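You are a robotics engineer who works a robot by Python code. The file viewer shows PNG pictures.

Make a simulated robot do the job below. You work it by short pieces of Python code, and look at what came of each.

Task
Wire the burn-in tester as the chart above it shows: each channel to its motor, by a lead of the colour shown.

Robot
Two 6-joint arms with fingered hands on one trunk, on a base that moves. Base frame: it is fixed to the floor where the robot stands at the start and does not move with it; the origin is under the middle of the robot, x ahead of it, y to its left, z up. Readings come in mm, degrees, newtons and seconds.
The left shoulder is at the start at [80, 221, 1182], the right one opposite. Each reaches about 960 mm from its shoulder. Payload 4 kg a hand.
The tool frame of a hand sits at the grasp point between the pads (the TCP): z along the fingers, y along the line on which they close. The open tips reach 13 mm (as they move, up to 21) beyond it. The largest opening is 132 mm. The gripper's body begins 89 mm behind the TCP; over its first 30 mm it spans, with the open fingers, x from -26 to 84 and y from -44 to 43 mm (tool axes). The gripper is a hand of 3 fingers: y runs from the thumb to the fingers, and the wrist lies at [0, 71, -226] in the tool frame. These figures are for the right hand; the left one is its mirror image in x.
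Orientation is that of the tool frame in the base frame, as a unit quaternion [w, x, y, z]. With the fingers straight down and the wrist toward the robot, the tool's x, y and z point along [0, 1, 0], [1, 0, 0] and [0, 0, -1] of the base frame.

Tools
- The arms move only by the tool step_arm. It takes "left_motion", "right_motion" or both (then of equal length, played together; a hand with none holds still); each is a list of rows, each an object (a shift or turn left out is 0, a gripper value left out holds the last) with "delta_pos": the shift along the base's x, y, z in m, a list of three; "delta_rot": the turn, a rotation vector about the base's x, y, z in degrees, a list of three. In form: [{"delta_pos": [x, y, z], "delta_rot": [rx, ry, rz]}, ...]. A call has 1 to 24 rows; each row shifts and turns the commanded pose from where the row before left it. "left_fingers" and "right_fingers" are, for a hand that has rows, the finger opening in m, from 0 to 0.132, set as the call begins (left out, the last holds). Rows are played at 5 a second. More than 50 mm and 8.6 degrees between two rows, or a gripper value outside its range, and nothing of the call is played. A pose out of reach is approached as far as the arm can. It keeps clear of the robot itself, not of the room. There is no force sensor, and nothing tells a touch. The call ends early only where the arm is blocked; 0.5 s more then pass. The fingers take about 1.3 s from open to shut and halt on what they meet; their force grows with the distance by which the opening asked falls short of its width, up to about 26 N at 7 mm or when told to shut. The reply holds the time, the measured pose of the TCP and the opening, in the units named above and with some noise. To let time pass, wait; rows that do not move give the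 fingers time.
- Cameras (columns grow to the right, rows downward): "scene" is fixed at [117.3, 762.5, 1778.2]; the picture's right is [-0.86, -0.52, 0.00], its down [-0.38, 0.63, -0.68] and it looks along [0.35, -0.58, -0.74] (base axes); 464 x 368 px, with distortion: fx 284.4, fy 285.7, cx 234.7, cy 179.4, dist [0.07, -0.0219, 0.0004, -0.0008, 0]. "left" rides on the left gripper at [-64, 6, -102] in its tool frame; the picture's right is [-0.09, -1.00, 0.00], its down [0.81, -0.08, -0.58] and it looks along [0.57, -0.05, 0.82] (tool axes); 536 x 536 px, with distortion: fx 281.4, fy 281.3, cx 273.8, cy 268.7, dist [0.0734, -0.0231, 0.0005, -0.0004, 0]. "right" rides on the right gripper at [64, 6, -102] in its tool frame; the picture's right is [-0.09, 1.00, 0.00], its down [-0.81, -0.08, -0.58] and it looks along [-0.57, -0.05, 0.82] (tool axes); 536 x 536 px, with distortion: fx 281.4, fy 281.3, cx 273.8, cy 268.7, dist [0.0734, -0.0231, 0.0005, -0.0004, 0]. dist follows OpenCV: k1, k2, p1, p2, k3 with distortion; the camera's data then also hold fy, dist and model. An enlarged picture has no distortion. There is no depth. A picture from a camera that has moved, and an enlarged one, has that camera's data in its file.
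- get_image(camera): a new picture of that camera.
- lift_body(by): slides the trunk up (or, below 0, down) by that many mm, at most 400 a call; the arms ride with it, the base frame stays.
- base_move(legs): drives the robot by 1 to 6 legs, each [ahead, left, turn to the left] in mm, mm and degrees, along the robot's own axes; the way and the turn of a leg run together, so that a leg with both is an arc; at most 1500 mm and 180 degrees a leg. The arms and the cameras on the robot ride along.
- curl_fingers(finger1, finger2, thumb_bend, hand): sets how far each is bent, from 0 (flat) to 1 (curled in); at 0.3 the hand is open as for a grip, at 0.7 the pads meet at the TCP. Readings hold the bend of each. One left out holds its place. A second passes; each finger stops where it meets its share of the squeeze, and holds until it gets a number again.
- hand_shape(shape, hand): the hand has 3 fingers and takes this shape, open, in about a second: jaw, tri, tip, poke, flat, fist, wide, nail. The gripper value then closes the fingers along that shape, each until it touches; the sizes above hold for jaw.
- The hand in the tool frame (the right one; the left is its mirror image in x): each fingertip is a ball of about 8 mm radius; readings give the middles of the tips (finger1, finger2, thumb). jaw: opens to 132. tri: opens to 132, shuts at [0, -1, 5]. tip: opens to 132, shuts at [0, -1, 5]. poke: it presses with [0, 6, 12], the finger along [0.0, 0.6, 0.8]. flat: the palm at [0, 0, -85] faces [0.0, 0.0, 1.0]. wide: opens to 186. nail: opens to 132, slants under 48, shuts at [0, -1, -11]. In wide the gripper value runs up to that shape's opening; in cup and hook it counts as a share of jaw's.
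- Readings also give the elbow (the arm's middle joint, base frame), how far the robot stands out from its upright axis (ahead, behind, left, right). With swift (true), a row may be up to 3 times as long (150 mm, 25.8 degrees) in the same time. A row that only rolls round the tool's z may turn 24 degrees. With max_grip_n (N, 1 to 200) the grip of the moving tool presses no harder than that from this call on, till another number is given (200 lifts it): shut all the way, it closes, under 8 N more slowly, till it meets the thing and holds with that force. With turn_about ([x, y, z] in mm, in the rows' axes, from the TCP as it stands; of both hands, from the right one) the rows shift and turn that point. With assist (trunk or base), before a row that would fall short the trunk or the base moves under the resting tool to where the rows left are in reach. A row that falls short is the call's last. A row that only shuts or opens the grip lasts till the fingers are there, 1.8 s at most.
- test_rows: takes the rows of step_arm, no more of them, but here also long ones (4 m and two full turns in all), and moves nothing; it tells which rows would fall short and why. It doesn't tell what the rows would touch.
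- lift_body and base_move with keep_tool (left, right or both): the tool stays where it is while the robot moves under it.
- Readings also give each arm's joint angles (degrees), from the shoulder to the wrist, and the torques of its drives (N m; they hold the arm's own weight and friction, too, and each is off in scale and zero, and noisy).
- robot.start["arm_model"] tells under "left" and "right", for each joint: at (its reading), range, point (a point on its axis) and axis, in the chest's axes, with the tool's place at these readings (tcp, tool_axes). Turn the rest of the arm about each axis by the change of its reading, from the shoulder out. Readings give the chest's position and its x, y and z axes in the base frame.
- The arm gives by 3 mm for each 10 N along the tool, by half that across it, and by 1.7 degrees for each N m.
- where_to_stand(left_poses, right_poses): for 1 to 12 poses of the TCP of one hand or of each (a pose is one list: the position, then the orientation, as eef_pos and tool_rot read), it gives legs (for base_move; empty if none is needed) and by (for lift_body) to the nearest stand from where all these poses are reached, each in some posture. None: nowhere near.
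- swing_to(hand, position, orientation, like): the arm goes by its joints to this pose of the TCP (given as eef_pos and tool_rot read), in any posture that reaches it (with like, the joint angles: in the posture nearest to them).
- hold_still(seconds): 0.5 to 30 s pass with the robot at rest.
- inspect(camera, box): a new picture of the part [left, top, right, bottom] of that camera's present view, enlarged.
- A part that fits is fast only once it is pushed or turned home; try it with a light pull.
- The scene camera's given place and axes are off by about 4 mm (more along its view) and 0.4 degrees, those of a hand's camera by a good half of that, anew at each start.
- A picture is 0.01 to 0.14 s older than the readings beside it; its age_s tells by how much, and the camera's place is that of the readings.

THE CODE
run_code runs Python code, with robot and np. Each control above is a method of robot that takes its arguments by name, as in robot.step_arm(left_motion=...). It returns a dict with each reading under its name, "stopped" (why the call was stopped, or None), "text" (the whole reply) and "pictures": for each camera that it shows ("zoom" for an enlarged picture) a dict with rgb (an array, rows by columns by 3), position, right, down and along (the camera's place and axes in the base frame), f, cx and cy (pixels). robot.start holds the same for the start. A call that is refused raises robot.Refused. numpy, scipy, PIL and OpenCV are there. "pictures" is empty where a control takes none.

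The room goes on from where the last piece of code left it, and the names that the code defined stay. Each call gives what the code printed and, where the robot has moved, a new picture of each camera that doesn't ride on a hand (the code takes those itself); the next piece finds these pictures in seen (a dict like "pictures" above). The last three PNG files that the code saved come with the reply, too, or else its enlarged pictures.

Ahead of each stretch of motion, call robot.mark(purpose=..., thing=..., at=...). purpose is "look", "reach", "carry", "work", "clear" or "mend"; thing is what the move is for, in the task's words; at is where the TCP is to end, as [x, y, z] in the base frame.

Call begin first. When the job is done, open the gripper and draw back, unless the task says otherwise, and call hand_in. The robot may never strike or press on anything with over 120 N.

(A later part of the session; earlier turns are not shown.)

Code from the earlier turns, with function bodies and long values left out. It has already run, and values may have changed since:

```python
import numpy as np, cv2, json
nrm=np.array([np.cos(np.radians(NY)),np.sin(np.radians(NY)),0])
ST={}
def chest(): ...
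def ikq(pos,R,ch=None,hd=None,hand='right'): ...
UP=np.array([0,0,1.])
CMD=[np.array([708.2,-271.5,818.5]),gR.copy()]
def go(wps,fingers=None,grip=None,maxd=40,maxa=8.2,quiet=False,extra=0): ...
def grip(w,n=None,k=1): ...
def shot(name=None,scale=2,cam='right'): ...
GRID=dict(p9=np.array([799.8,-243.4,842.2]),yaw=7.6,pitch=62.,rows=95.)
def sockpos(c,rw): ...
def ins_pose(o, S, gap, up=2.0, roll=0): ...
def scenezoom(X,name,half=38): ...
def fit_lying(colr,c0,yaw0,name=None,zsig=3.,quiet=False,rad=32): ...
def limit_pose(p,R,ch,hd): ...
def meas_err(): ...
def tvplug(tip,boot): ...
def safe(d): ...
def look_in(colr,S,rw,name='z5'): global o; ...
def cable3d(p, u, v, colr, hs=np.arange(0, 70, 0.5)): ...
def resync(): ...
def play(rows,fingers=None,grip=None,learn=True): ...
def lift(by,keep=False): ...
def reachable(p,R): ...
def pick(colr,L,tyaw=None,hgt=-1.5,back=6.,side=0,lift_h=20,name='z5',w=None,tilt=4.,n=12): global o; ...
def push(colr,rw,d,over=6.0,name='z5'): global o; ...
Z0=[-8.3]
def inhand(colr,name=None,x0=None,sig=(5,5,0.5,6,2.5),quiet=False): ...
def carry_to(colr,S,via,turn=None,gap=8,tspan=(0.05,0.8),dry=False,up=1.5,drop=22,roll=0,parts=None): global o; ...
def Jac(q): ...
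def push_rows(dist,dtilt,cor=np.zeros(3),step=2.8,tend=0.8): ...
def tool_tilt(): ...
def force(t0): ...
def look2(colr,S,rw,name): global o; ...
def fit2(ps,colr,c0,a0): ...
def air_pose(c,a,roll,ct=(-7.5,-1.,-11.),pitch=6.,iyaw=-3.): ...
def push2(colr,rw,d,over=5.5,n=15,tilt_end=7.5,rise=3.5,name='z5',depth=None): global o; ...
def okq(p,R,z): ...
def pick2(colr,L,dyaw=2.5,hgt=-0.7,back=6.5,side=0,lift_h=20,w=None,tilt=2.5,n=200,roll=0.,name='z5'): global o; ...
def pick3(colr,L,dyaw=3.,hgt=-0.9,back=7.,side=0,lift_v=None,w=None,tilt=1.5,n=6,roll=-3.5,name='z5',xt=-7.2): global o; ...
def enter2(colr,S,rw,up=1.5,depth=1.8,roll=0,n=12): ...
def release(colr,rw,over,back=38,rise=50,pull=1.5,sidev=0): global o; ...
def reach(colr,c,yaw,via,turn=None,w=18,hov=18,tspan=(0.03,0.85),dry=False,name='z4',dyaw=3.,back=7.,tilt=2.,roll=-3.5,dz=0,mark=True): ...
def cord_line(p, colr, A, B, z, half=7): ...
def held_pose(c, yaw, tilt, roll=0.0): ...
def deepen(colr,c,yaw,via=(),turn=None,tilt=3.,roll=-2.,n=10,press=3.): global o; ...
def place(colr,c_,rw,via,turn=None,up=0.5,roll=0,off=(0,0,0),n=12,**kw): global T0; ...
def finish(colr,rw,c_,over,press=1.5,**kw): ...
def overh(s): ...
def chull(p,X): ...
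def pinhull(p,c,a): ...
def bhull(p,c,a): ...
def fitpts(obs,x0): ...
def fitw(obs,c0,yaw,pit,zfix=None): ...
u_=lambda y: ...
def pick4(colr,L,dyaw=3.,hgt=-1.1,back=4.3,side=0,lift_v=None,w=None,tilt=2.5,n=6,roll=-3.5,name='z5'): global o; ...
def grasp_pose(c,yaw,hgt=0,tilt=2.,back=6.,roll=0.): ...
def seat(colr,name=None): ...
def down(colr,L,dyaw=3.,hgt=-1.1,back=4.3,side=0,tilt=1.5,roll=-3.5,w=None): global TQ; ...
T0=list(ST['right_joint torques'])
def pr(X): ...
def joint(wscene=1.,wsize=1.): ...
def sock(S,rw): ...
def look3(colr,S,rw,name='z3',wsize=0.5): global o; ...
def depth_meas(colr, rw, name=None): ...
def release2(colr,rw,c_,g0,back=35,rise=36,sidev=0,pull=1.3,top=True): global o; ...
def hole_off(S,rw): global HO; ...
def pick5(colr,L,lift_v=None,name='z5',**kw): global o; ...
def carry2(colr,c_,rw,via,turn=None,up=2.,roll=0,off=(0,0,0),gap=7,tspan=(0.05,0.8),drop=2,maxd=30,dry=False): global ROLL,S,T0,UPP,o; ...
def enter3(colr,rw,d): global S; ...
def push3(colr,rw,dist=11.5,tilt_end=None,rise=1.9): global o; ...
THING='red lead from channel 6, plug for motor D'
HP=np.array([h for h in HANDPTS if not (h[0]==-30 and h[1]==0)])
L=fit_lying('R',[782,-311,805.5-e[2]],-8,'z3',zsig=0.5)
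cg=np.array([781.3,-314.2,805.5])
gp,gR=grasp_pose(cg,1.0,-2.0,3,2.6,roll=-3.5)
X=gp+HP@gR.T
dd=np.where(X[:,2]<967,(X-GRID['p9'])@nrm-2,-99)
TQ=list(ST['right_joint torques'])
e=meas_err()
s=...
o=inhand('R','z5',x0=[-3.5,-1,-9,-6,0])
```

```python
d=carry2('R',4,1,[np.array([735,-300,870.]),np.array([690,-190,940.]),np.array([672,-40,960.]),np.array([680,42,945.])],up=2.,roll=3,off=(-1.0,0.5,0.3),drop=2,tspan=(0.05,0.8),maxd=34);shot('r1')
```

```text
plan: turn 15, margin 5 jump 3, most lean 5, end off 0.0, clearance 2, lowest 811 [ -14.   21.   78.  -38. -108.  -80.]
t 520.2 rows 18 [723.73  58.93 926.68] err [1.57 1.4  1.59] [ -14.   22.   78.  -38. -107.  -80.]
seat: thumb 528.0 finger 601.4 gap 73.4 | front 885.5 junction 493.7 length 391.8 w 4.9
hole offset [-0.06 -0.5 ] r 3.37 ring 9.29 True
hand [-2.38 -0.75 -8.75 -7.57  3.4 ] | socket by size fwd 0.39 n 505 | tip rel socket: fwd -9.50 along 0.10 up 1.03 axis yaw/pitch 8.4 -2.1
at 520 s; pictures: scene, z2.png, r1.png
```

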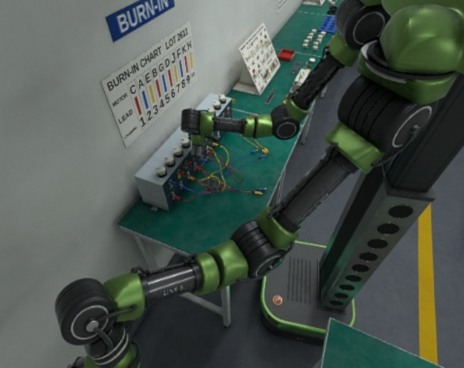

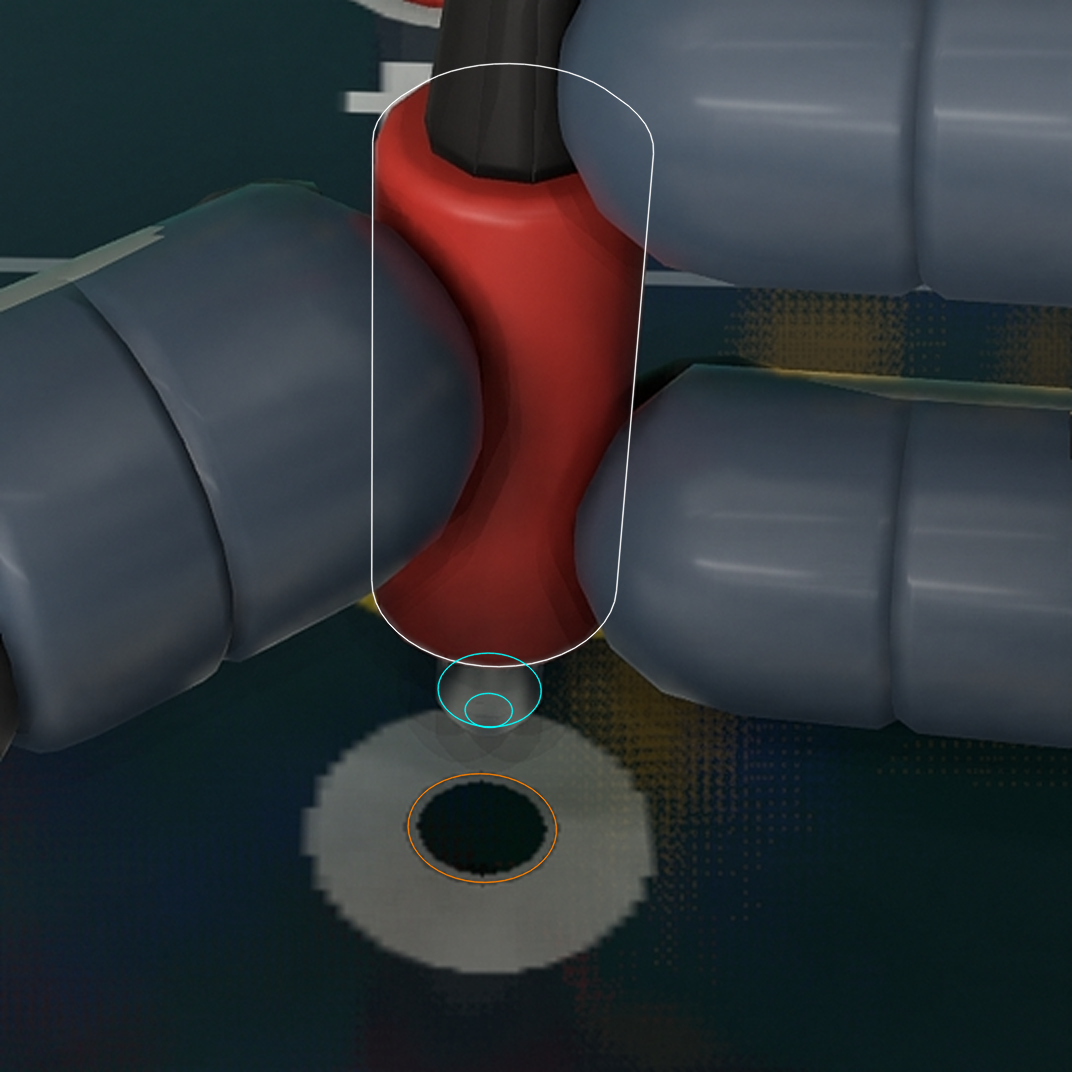

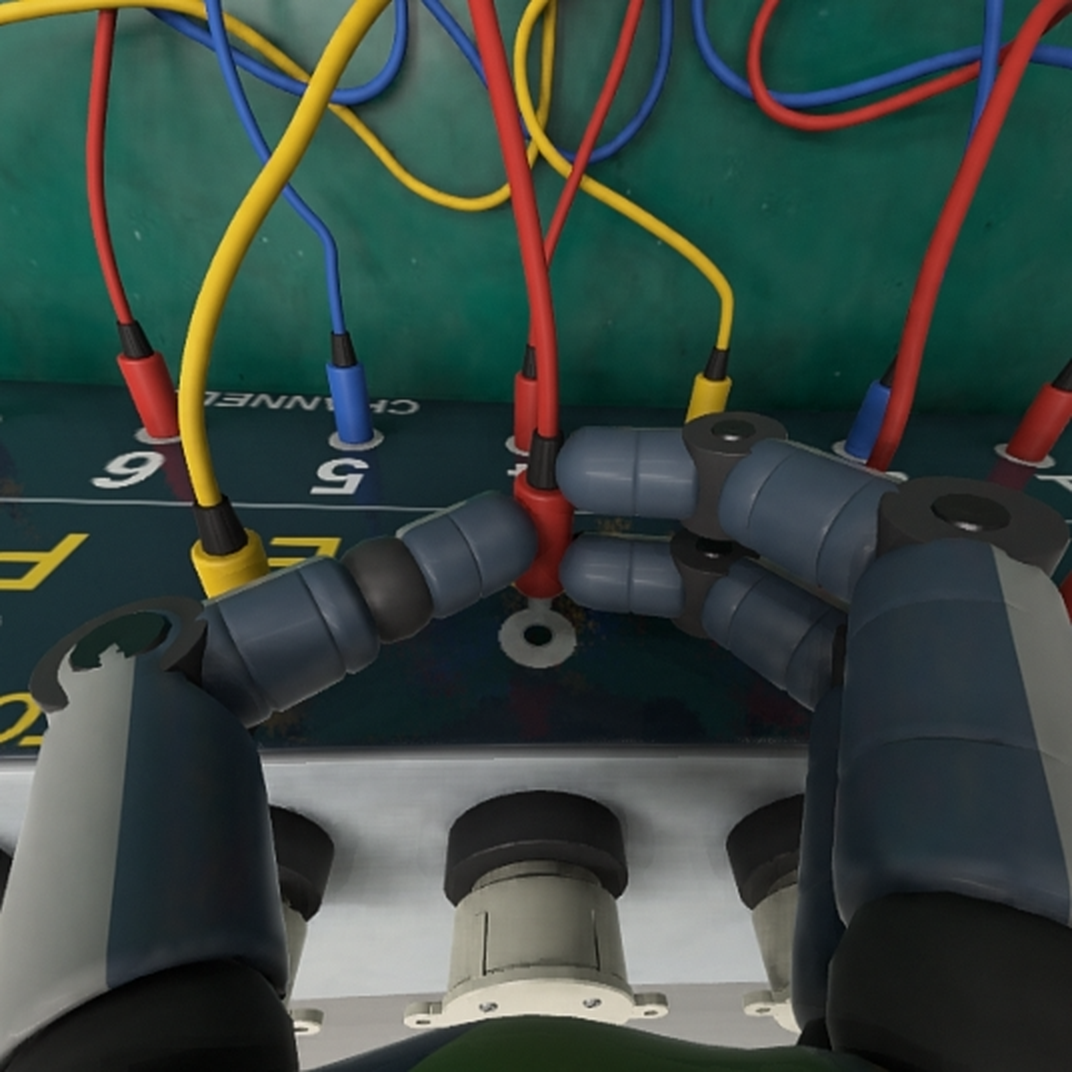

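```python
UPP=1.0
s=enter3('R',1,d)
```

```text
hand [-2.48 -0.51 -8.96 -7.18  3.5 ] | socket by size fwd 2.90 n 484 | tip rel socket: fwd -3.40 along 0.54 up -0.73 axis yaw/pitch 8.0 0.9
seat: thumb 547.7 finger 600.7 gap 52.9 | front 900.3 junction 493.5 length 406.8 w 4.7
force fwd 8.4 along -3.3 up -1.0, moment about left 0.62
at 522 s; pictures: scene, z3.png, z4.png
```

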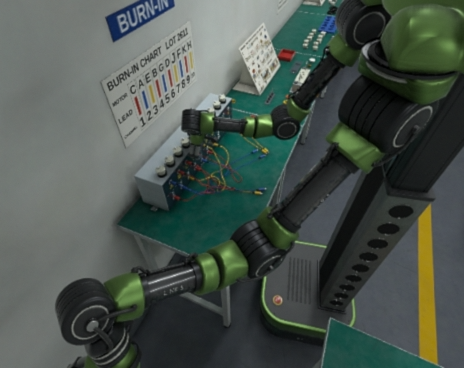

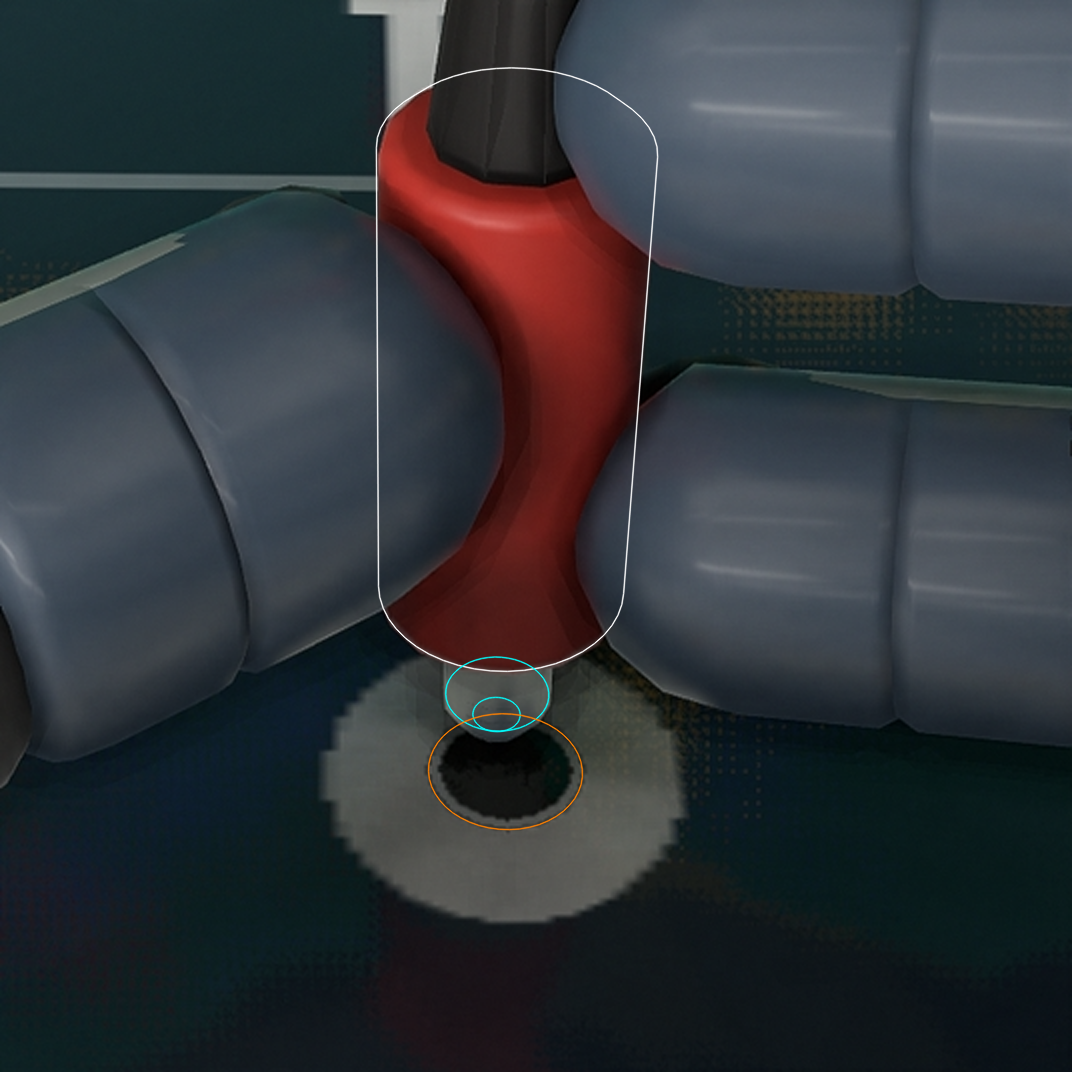

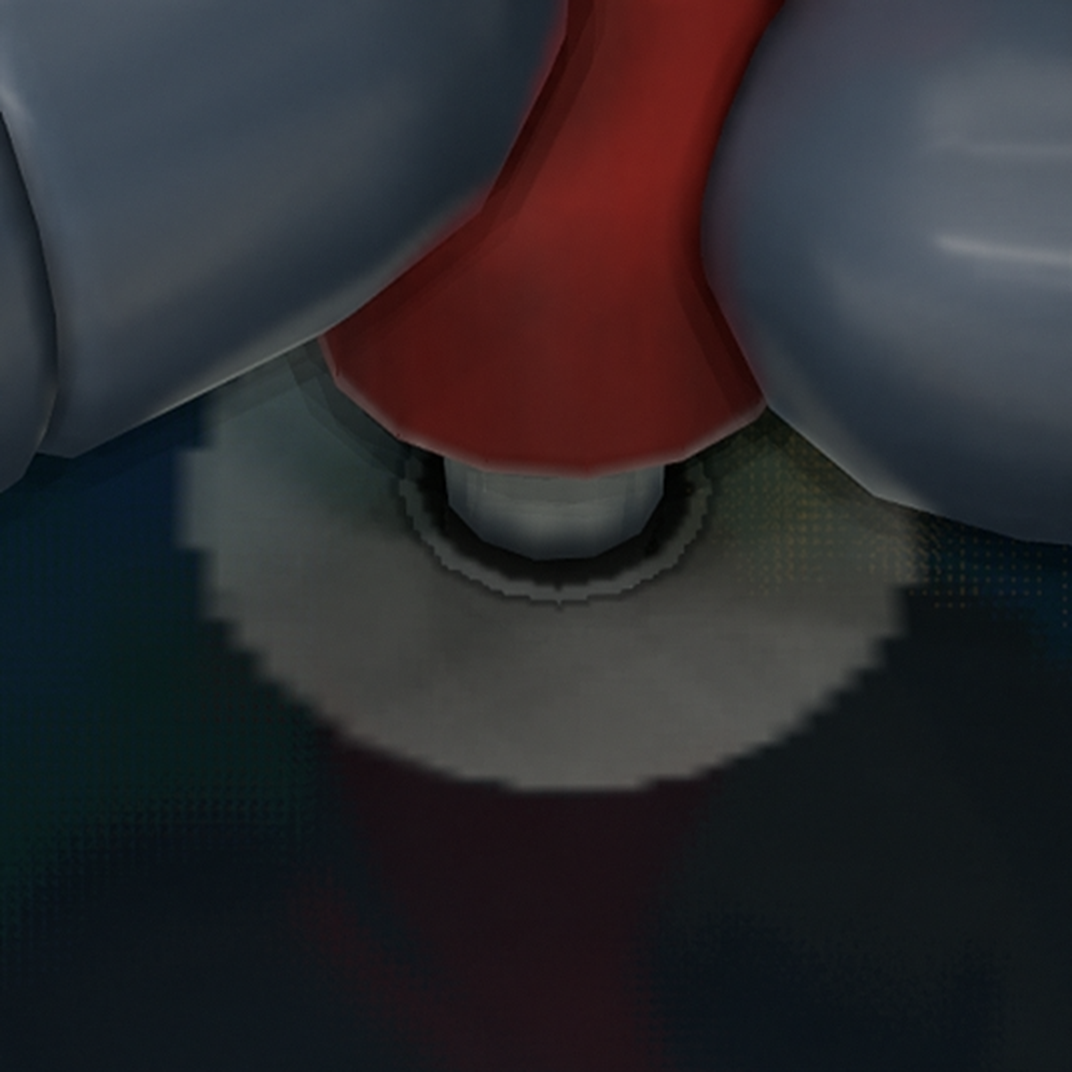

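```python
print(tool_tilt());g=push3('R',1,dist=10.5,rise=1.2)
```

```text
4.402277128131523
lag 7.2
force fwd 15.9 along -1.0 up -0.9, moment about left 0.70
seat: thumb 549.0 finger 599.3 gap 50.3 | front 892.1 junction 487.3 length 404.9 w 3.9
in hand [-2.49 -0.48 -9.   -6.86  0.24] tip [-24.33  -3.11  -8.91] inl 0.45 n 66
gap 1.65 (edge -0.95, contrast 4.80)
at 523 s; pictures: scene, z5.png
```

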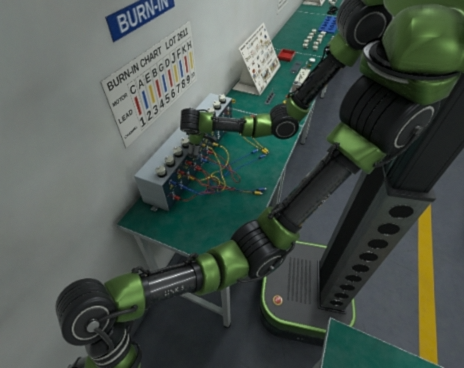

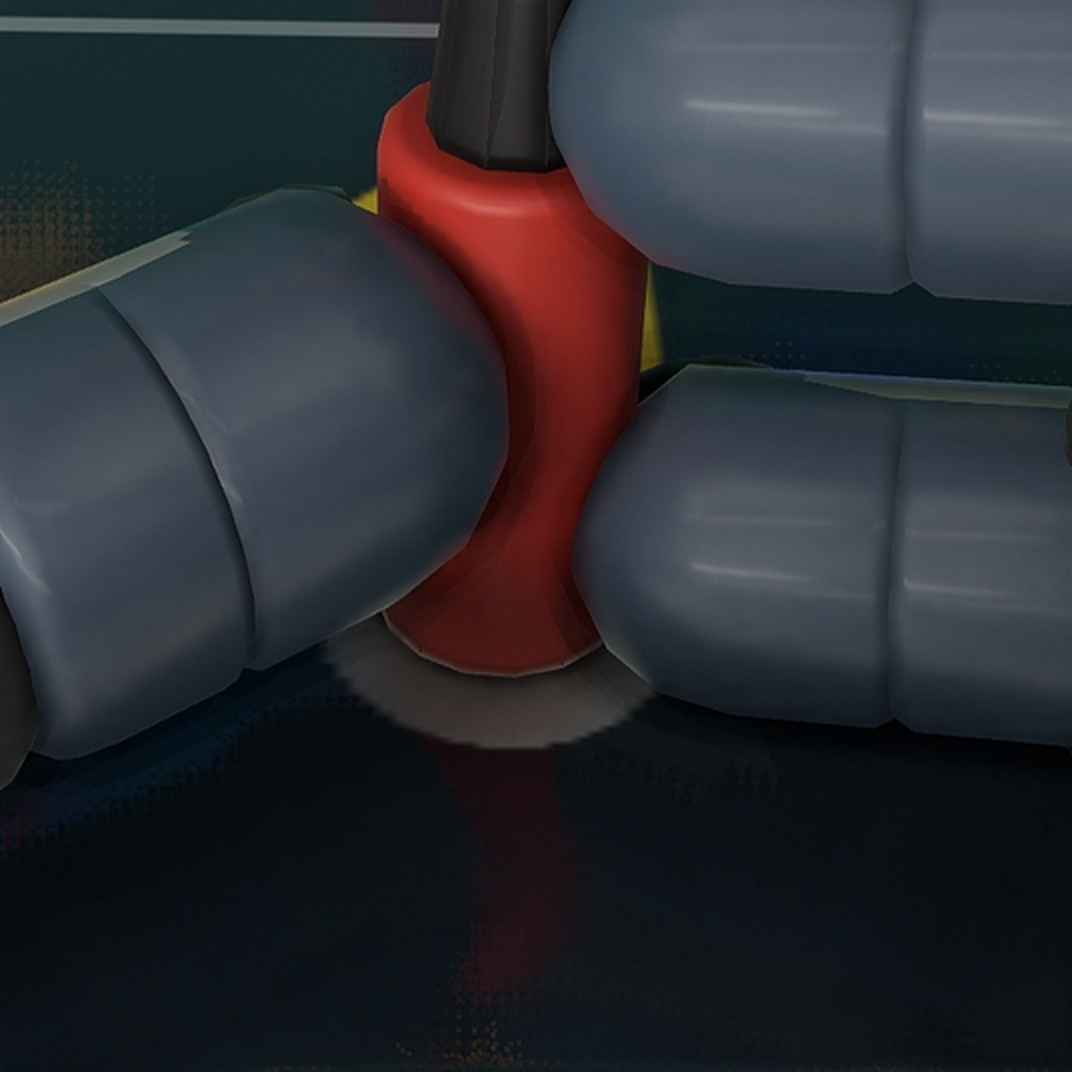

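```python
play([{'delta_pos':(nrm*0.0025).tolist()},{'delta_pos':[0,0,0]}]);print('lag %.1f'%(-meas_err()@nrm));force(T0);seat('R')
o=inhand('R',None,x0=o['x']) or o;g=depth_meas('R',1,'z5')
```

```text
lag 9.2
force fwd 23.3 along -2.3 up -3.9, moment about left 1.19
seat: thumb 550.3 finger 600.7 gap 50.4 | front 885.8 junction 482.2 length 403.7 w 3.7
in hand [-2.13 -0.34 -9.02 -6.8   0.7 ] tip [-23.97  -2.95  -8.75] inl 0.47 n 70
gap 1.30 (edge -1.00, contrast 4.81)
at 524 s; pictures: scene, z5.png
```

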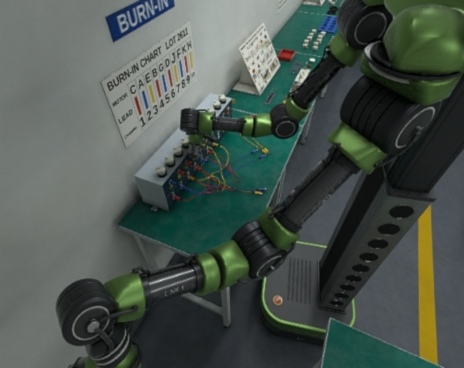

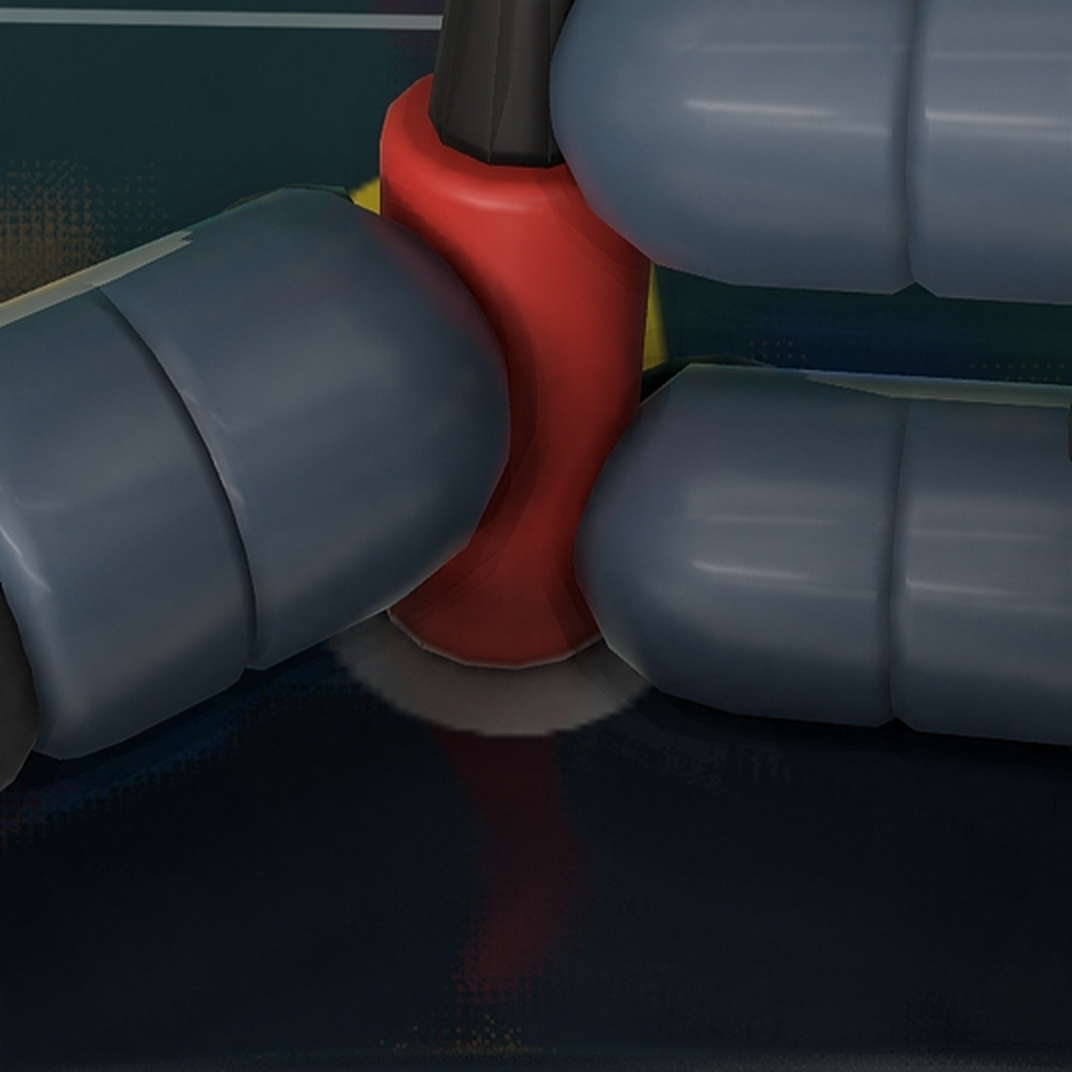

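```python
release2('R',1,4,g,back=38,rise=40,sidev=0,pull=2.6);shot('r1')
```

```text
force fwd -4.0 along -0.3 up 1.4, moment about left -0.99
gap 0.95 (edge -1.55, contrast 4.58)
t 527.4 cmd [702.73  56.93 966.62] meas-cmd [-1.03 -1.23  2.38] [-0.05 -0.33  0.64] w 21.3
at 527 s; pictures: scene, z5.png, top.png, r1.png
```

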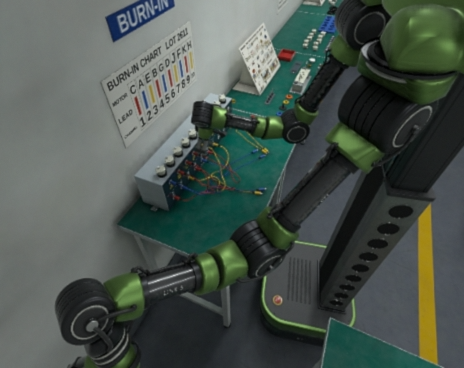

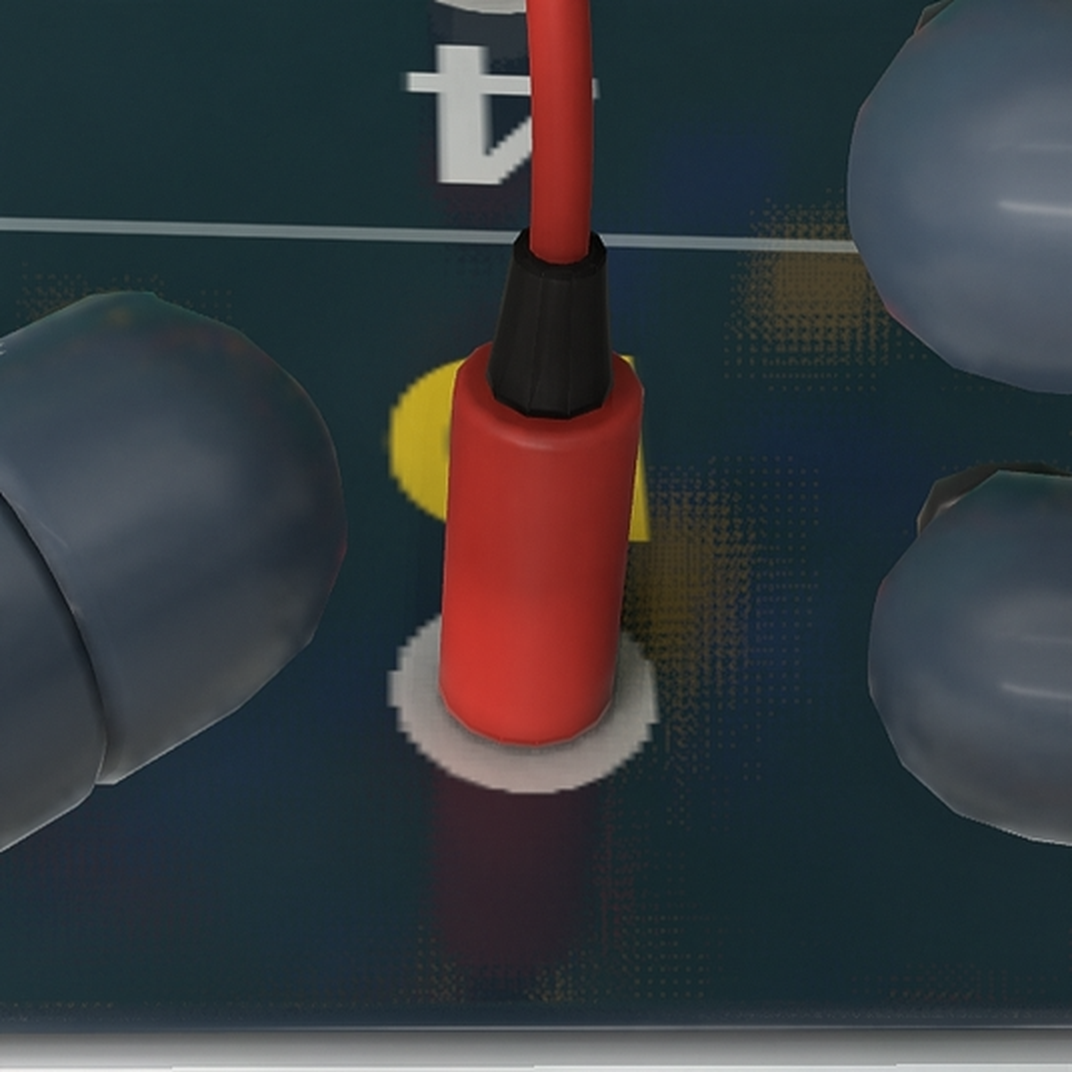

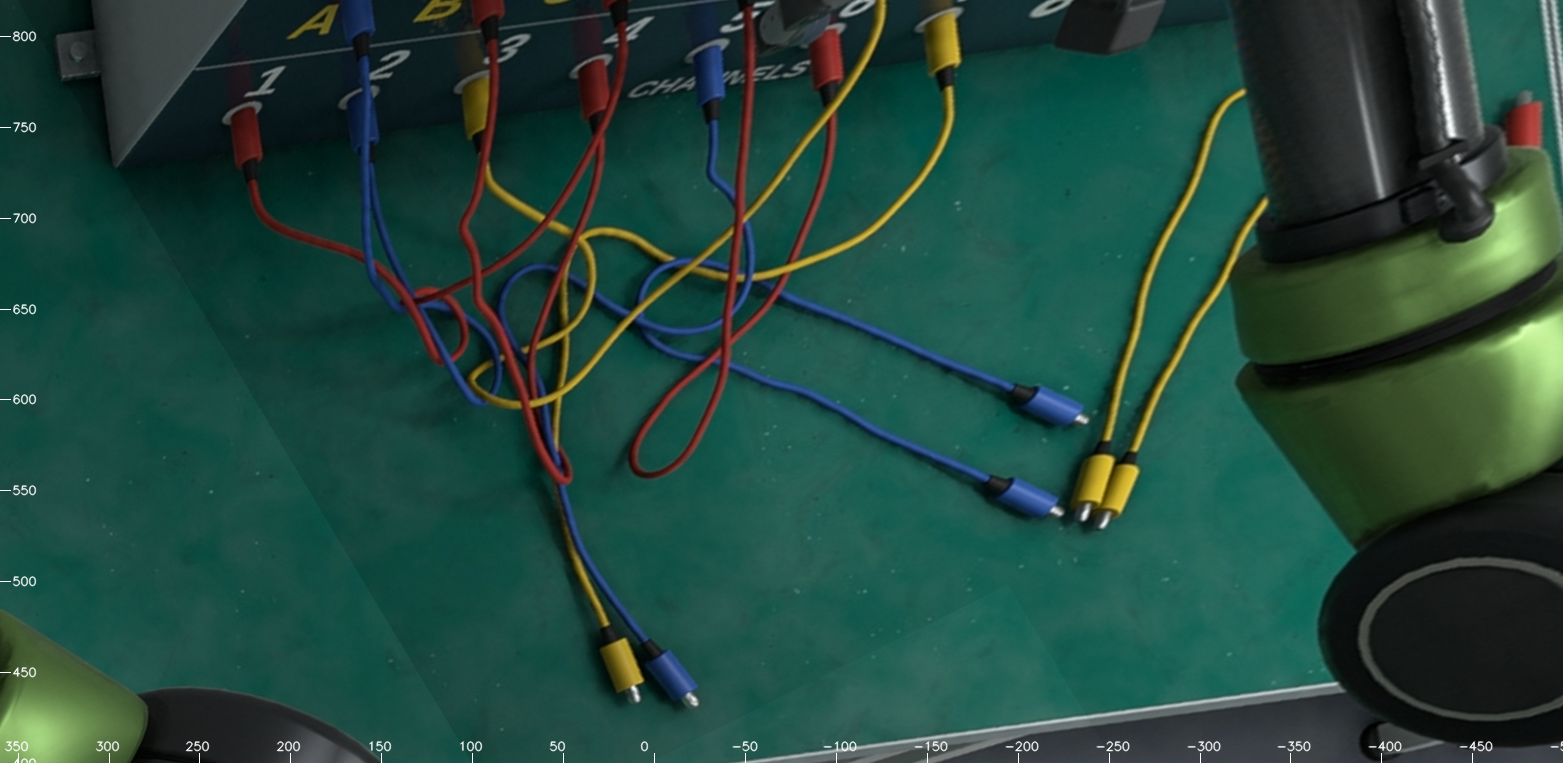

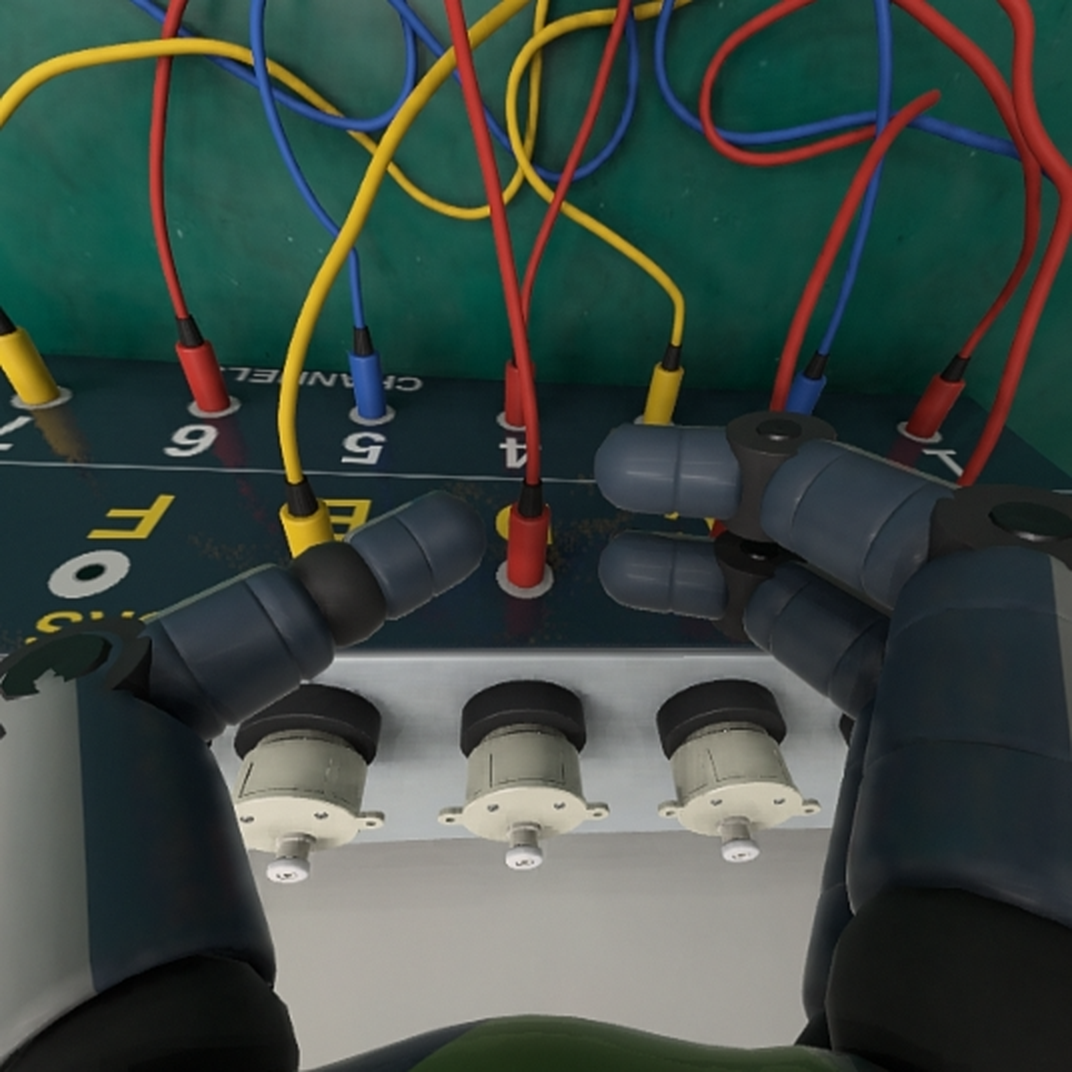

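```python
scenezoom(np.array([650,0,803.]),'z1',half=14)
c,yaw=tvplug((1089,420),(1011,390));print(c,yaw)
ch0,hd0=chest();print(ch0)
gp,gR=grasp_pose(c,yaw+3,-1.1,2,4,roll=-3.5)
print([okq(gp,gR,z) for z in range(1460,1590,15)])
for tilt,roll in ((2,0),(4,-3.5),(0,-3.5),(2,-6)):
    gp,gR=grasp_pose(c,yaw+3,-1.1,tilt,4,roll=roll);print(tilt,roll,[okq(gp,gR,z) for z in range(1460,1590,15)])
for gap in (25,2,-14):
    pp,pR=ins_pose(dict(at=np.array([-0.995,-0.1,0]),tipt=np.array([-26.,-2.8,-9.])),sockpos(8,0),gap,up=2.,roll=0);print(gap,[okq(pp,pR,z) for z in range(1460,1590,15)])
```

```text
[ 597.07 -217.97  805.5 ] -111.03751102542184
[ 120.3    4.  1473.3]
[' 78/-127!', ' 74/-124!', ' 71/-121!', ' 67/-119!', ' 63/-115!', ' 58/-112!', ' 53/-109 ', ' 47/-105 ', ' 40/-101 ']
2 0 [' 81/-125!', ' 78/-122!', ' 74/-119!', ' 71/-117!', ' 67/-114!', ' 63/-111 ', ' 58/-107 ', ' 53/-104 ', ' 47/-100 ']
4 -3.5 [' 77/-127!', ' 74/-124!', ' 70/-121!', ' 66/-119!', ' 62/-116!', ' 58/-112!', ' 53/-109 ', ' 47/-105 ', ' 40/-101 ']
0 -3.5 [' 78/-127!', ' 75/-124!', ' 71/-121!', ' 67/-118!', ' 63/-115!', ' 59/-112!', ' 54/-109 ', ' 48/-105 ', ' 41/-101 ']
2 -6 [' 75/-128!', ' 71/-126!', ' 68/-123!', ' 64/-120!', ' 59/-117!', ' 54/-113!', ' 49/-110 ', ' 42/-105 ', ' 34/-100!']
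25 [' 78/ -84 ', ' 75/ -82 ', ' 72/ -80 ', ' 69/ -78 ', ' 65/ -75 ', ' 61/ -73 ', ' 57/ -71 ', ' 52/ -68 ', ' 46/ -66 ']
2 [' 73/ -83 ', ' 70/ -81 ', ' 67/ -79 ', ' 63/ -76 ', ' 59/ -74 ', ' 54/ -72 ', ' 49/ -69 ', ' 43/ -66 ', ' 36/ -63!']
-14 [' 69/ -82 ', ' 66/ -80 ', ' 62/ -78 ', ' 58/ -75 ', ' 54/ -73 ', ' 49/ -70 ', ' 43/ -68 ', ' 36/ -64!', ' 25/ -60!']
at 527 s; pictures: z1.png
```

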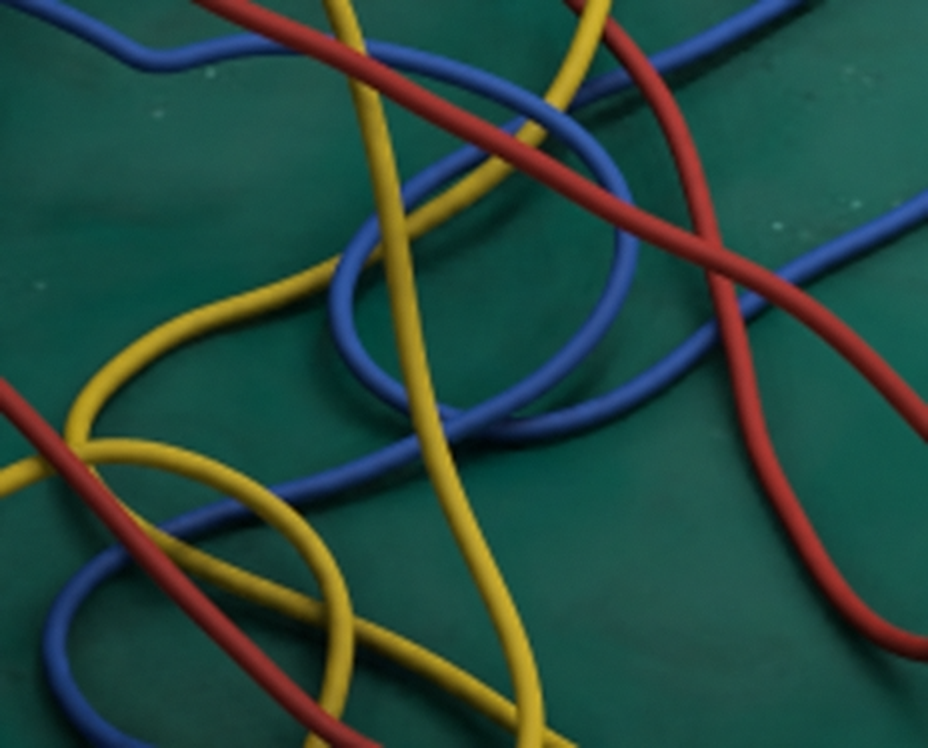

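```python
THING='blue lead, plug for channel 8'
c=c+np.array([-3.5,3,0])
robot.mark(purpose='reach',thing=THING,at=grasp_pose(c,yaw+3,0,2,4,roll=-3.5)[0].tolist())
lift(76,keep=True);print(chest())
L=reach('B',c,yaw,[np.array([650,-40,968.]),np.array([605,-180,900.])],turn=-122,dyaw=3.,tilt=2.,back=4.,tspan=(0.08,0.85),mark=False);shot('r1')
```

```text
lift: chest [ 0.2 -0.1 76.8] tcp [-0.4  1.8 -1.8]
err [-1.76  0.6   0.24]
(array([ 120.5,    3.9, 1550.1]), 20.5)
plan: turn -125, margin 5 jump 3, most lean 24, end off 6.0, clearance 28, lowest 817 [  28.    5.   68.    6. -110.   12.]
t 534.1 rows 19 cmd [ 594.52 -211.37  815.2 ] meas-cmd [-4.32 -1.33  0.6 ] [-0.33  0.03  0.69] w 17.0 [  28.    4.   69.    6. -110.   11.]
lying [ 600.42 -211.81  804.92] yaw -115.3 dr 0.01 inl 0.66 n 187 in tool [ 1.67  5.28 10.49]
[-3.92 -0.96  0.62]
at 534 s; pictures: scene, z4.png, r1.png
```

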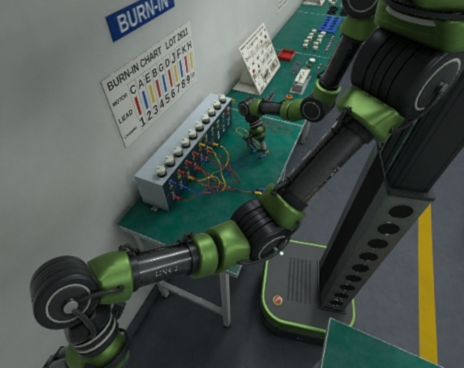

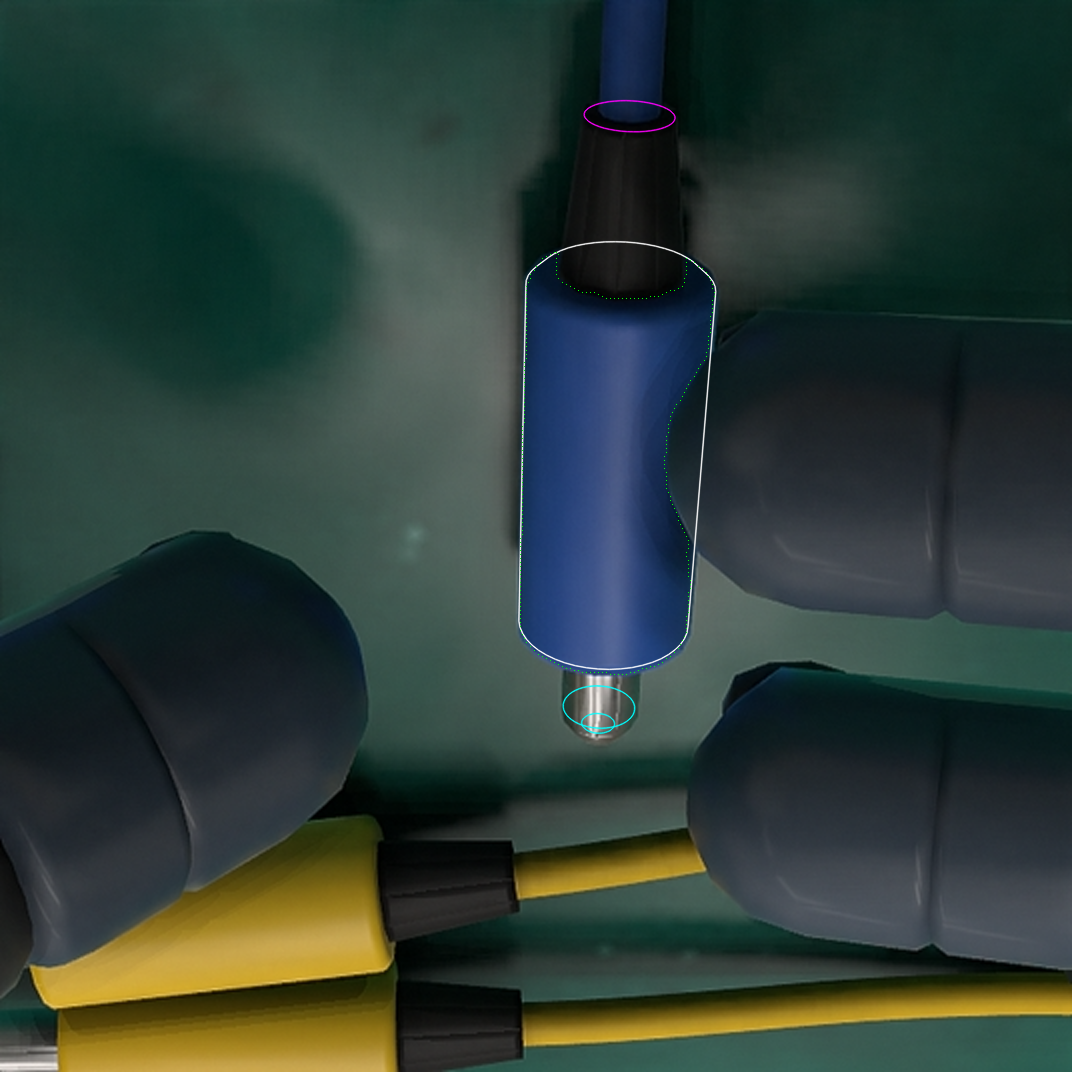

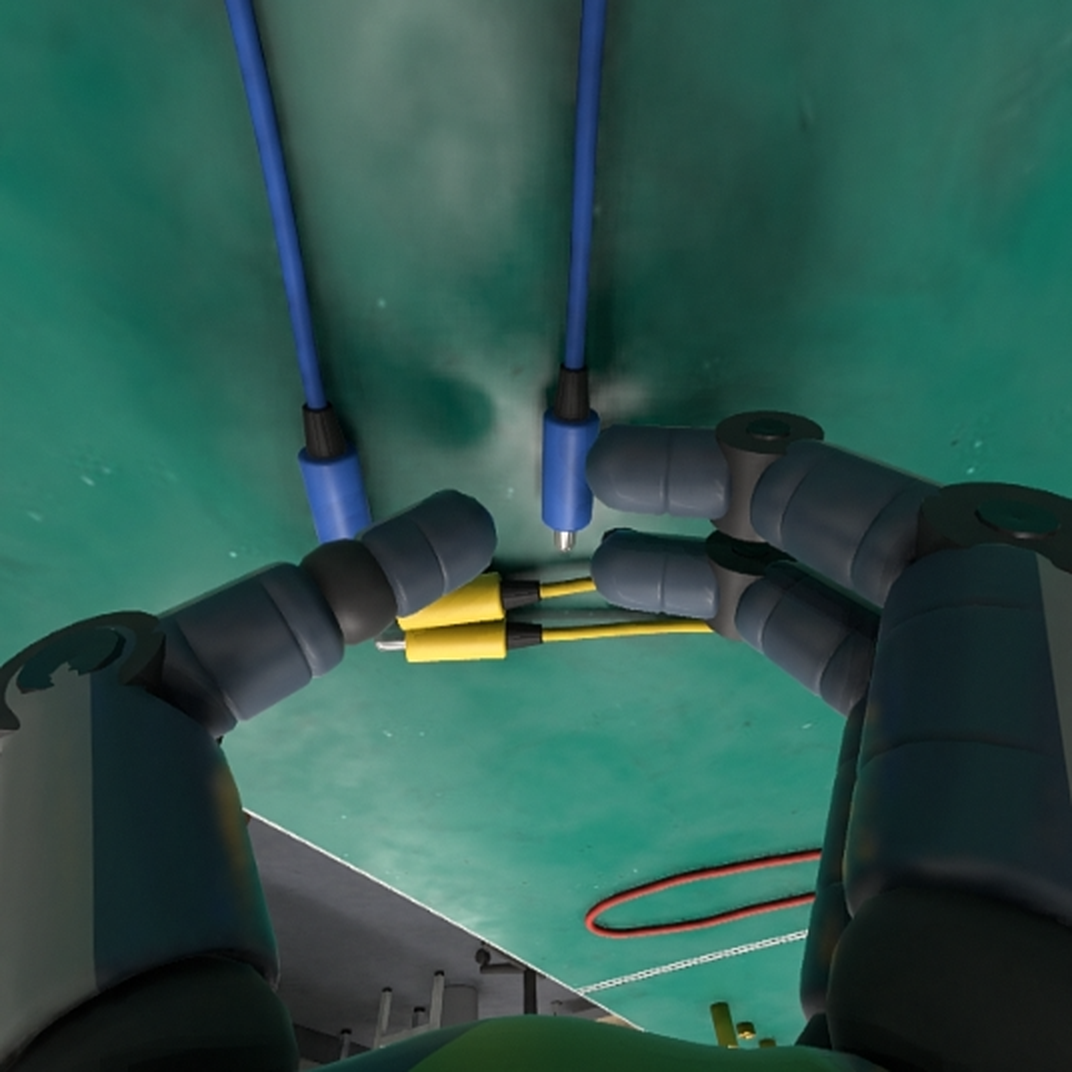

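```python
def pick6(colr,L,lift_v=None,name='z5',**kw):
    global o
    zz=down(colr,L,**kw);assert zz<800.3,'not down'
    grip(0,200);s=seat(colr,'z3')
    assert s[1]-s[0]>88 and s[3]<530,'shallow grip'
    lv=UP*14 if lift_v is None else np.array(lift_v)
    robot.mark(purpose='carry',thing=THING,at=(CMD[0]+lv).tolist())
    ch,hd=chest()
    go([(CMD[0]+UP*5,CMD[1]),limit_pose(CMD[0]+lv,CMD[1],ch,hd)[:2]],maxd=6,quiet=True);s=seat(colr)
    Z0[0]=-9.0;o=inhand(colr,name,x0=[-3.5,-1,-9,-6,0]);return o
gp,gR=grasp_pose(L['c'],L['yaw']+3,-1.1,2,3.6,roll=-3.5)
print([ikq(gp+UP*h,gR).round(1)[4] for h in (0,4.5,14)])
pick6('B',L,back=3.6,tilt=2.,hgt=-1.3);
```

```text
[np.float64(-107.7), np.float64(-108.8), np.float64(-111.0)]
shift [-2.5 -2.1  0. ] err [-2.55 -1.5   1.49]
down: z 798.1 [-0.1  -0.78  2.16]
force fwd -10.6 along -1.6 up 5.9, moment about left -2.71
t 536.8 w 6.9 [[12.0, 10.4, -10.9], [-11.6, 10.6, -10.1], [-0.5, -13.5, -11.6]] meas-cmd [-0.89 -1.12  1.9 ]
seat: thumb 462.1 finger 613.4 gap 151.3 | front 894.2 junction 489.8 length 404.4 w 6.9
seat: thumb 512.5 finger 612.5 gap 100.0 | front 913.9 junction 498.9 length 415.0 w 7.3
in hand [-3.44 -0.33 -8.99 -5.63  0.19] tip [-25.34  -2.48  -8.91] inl 0.62 n 66
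at 538 s; pictures: scene, z3.png, z5.png
```

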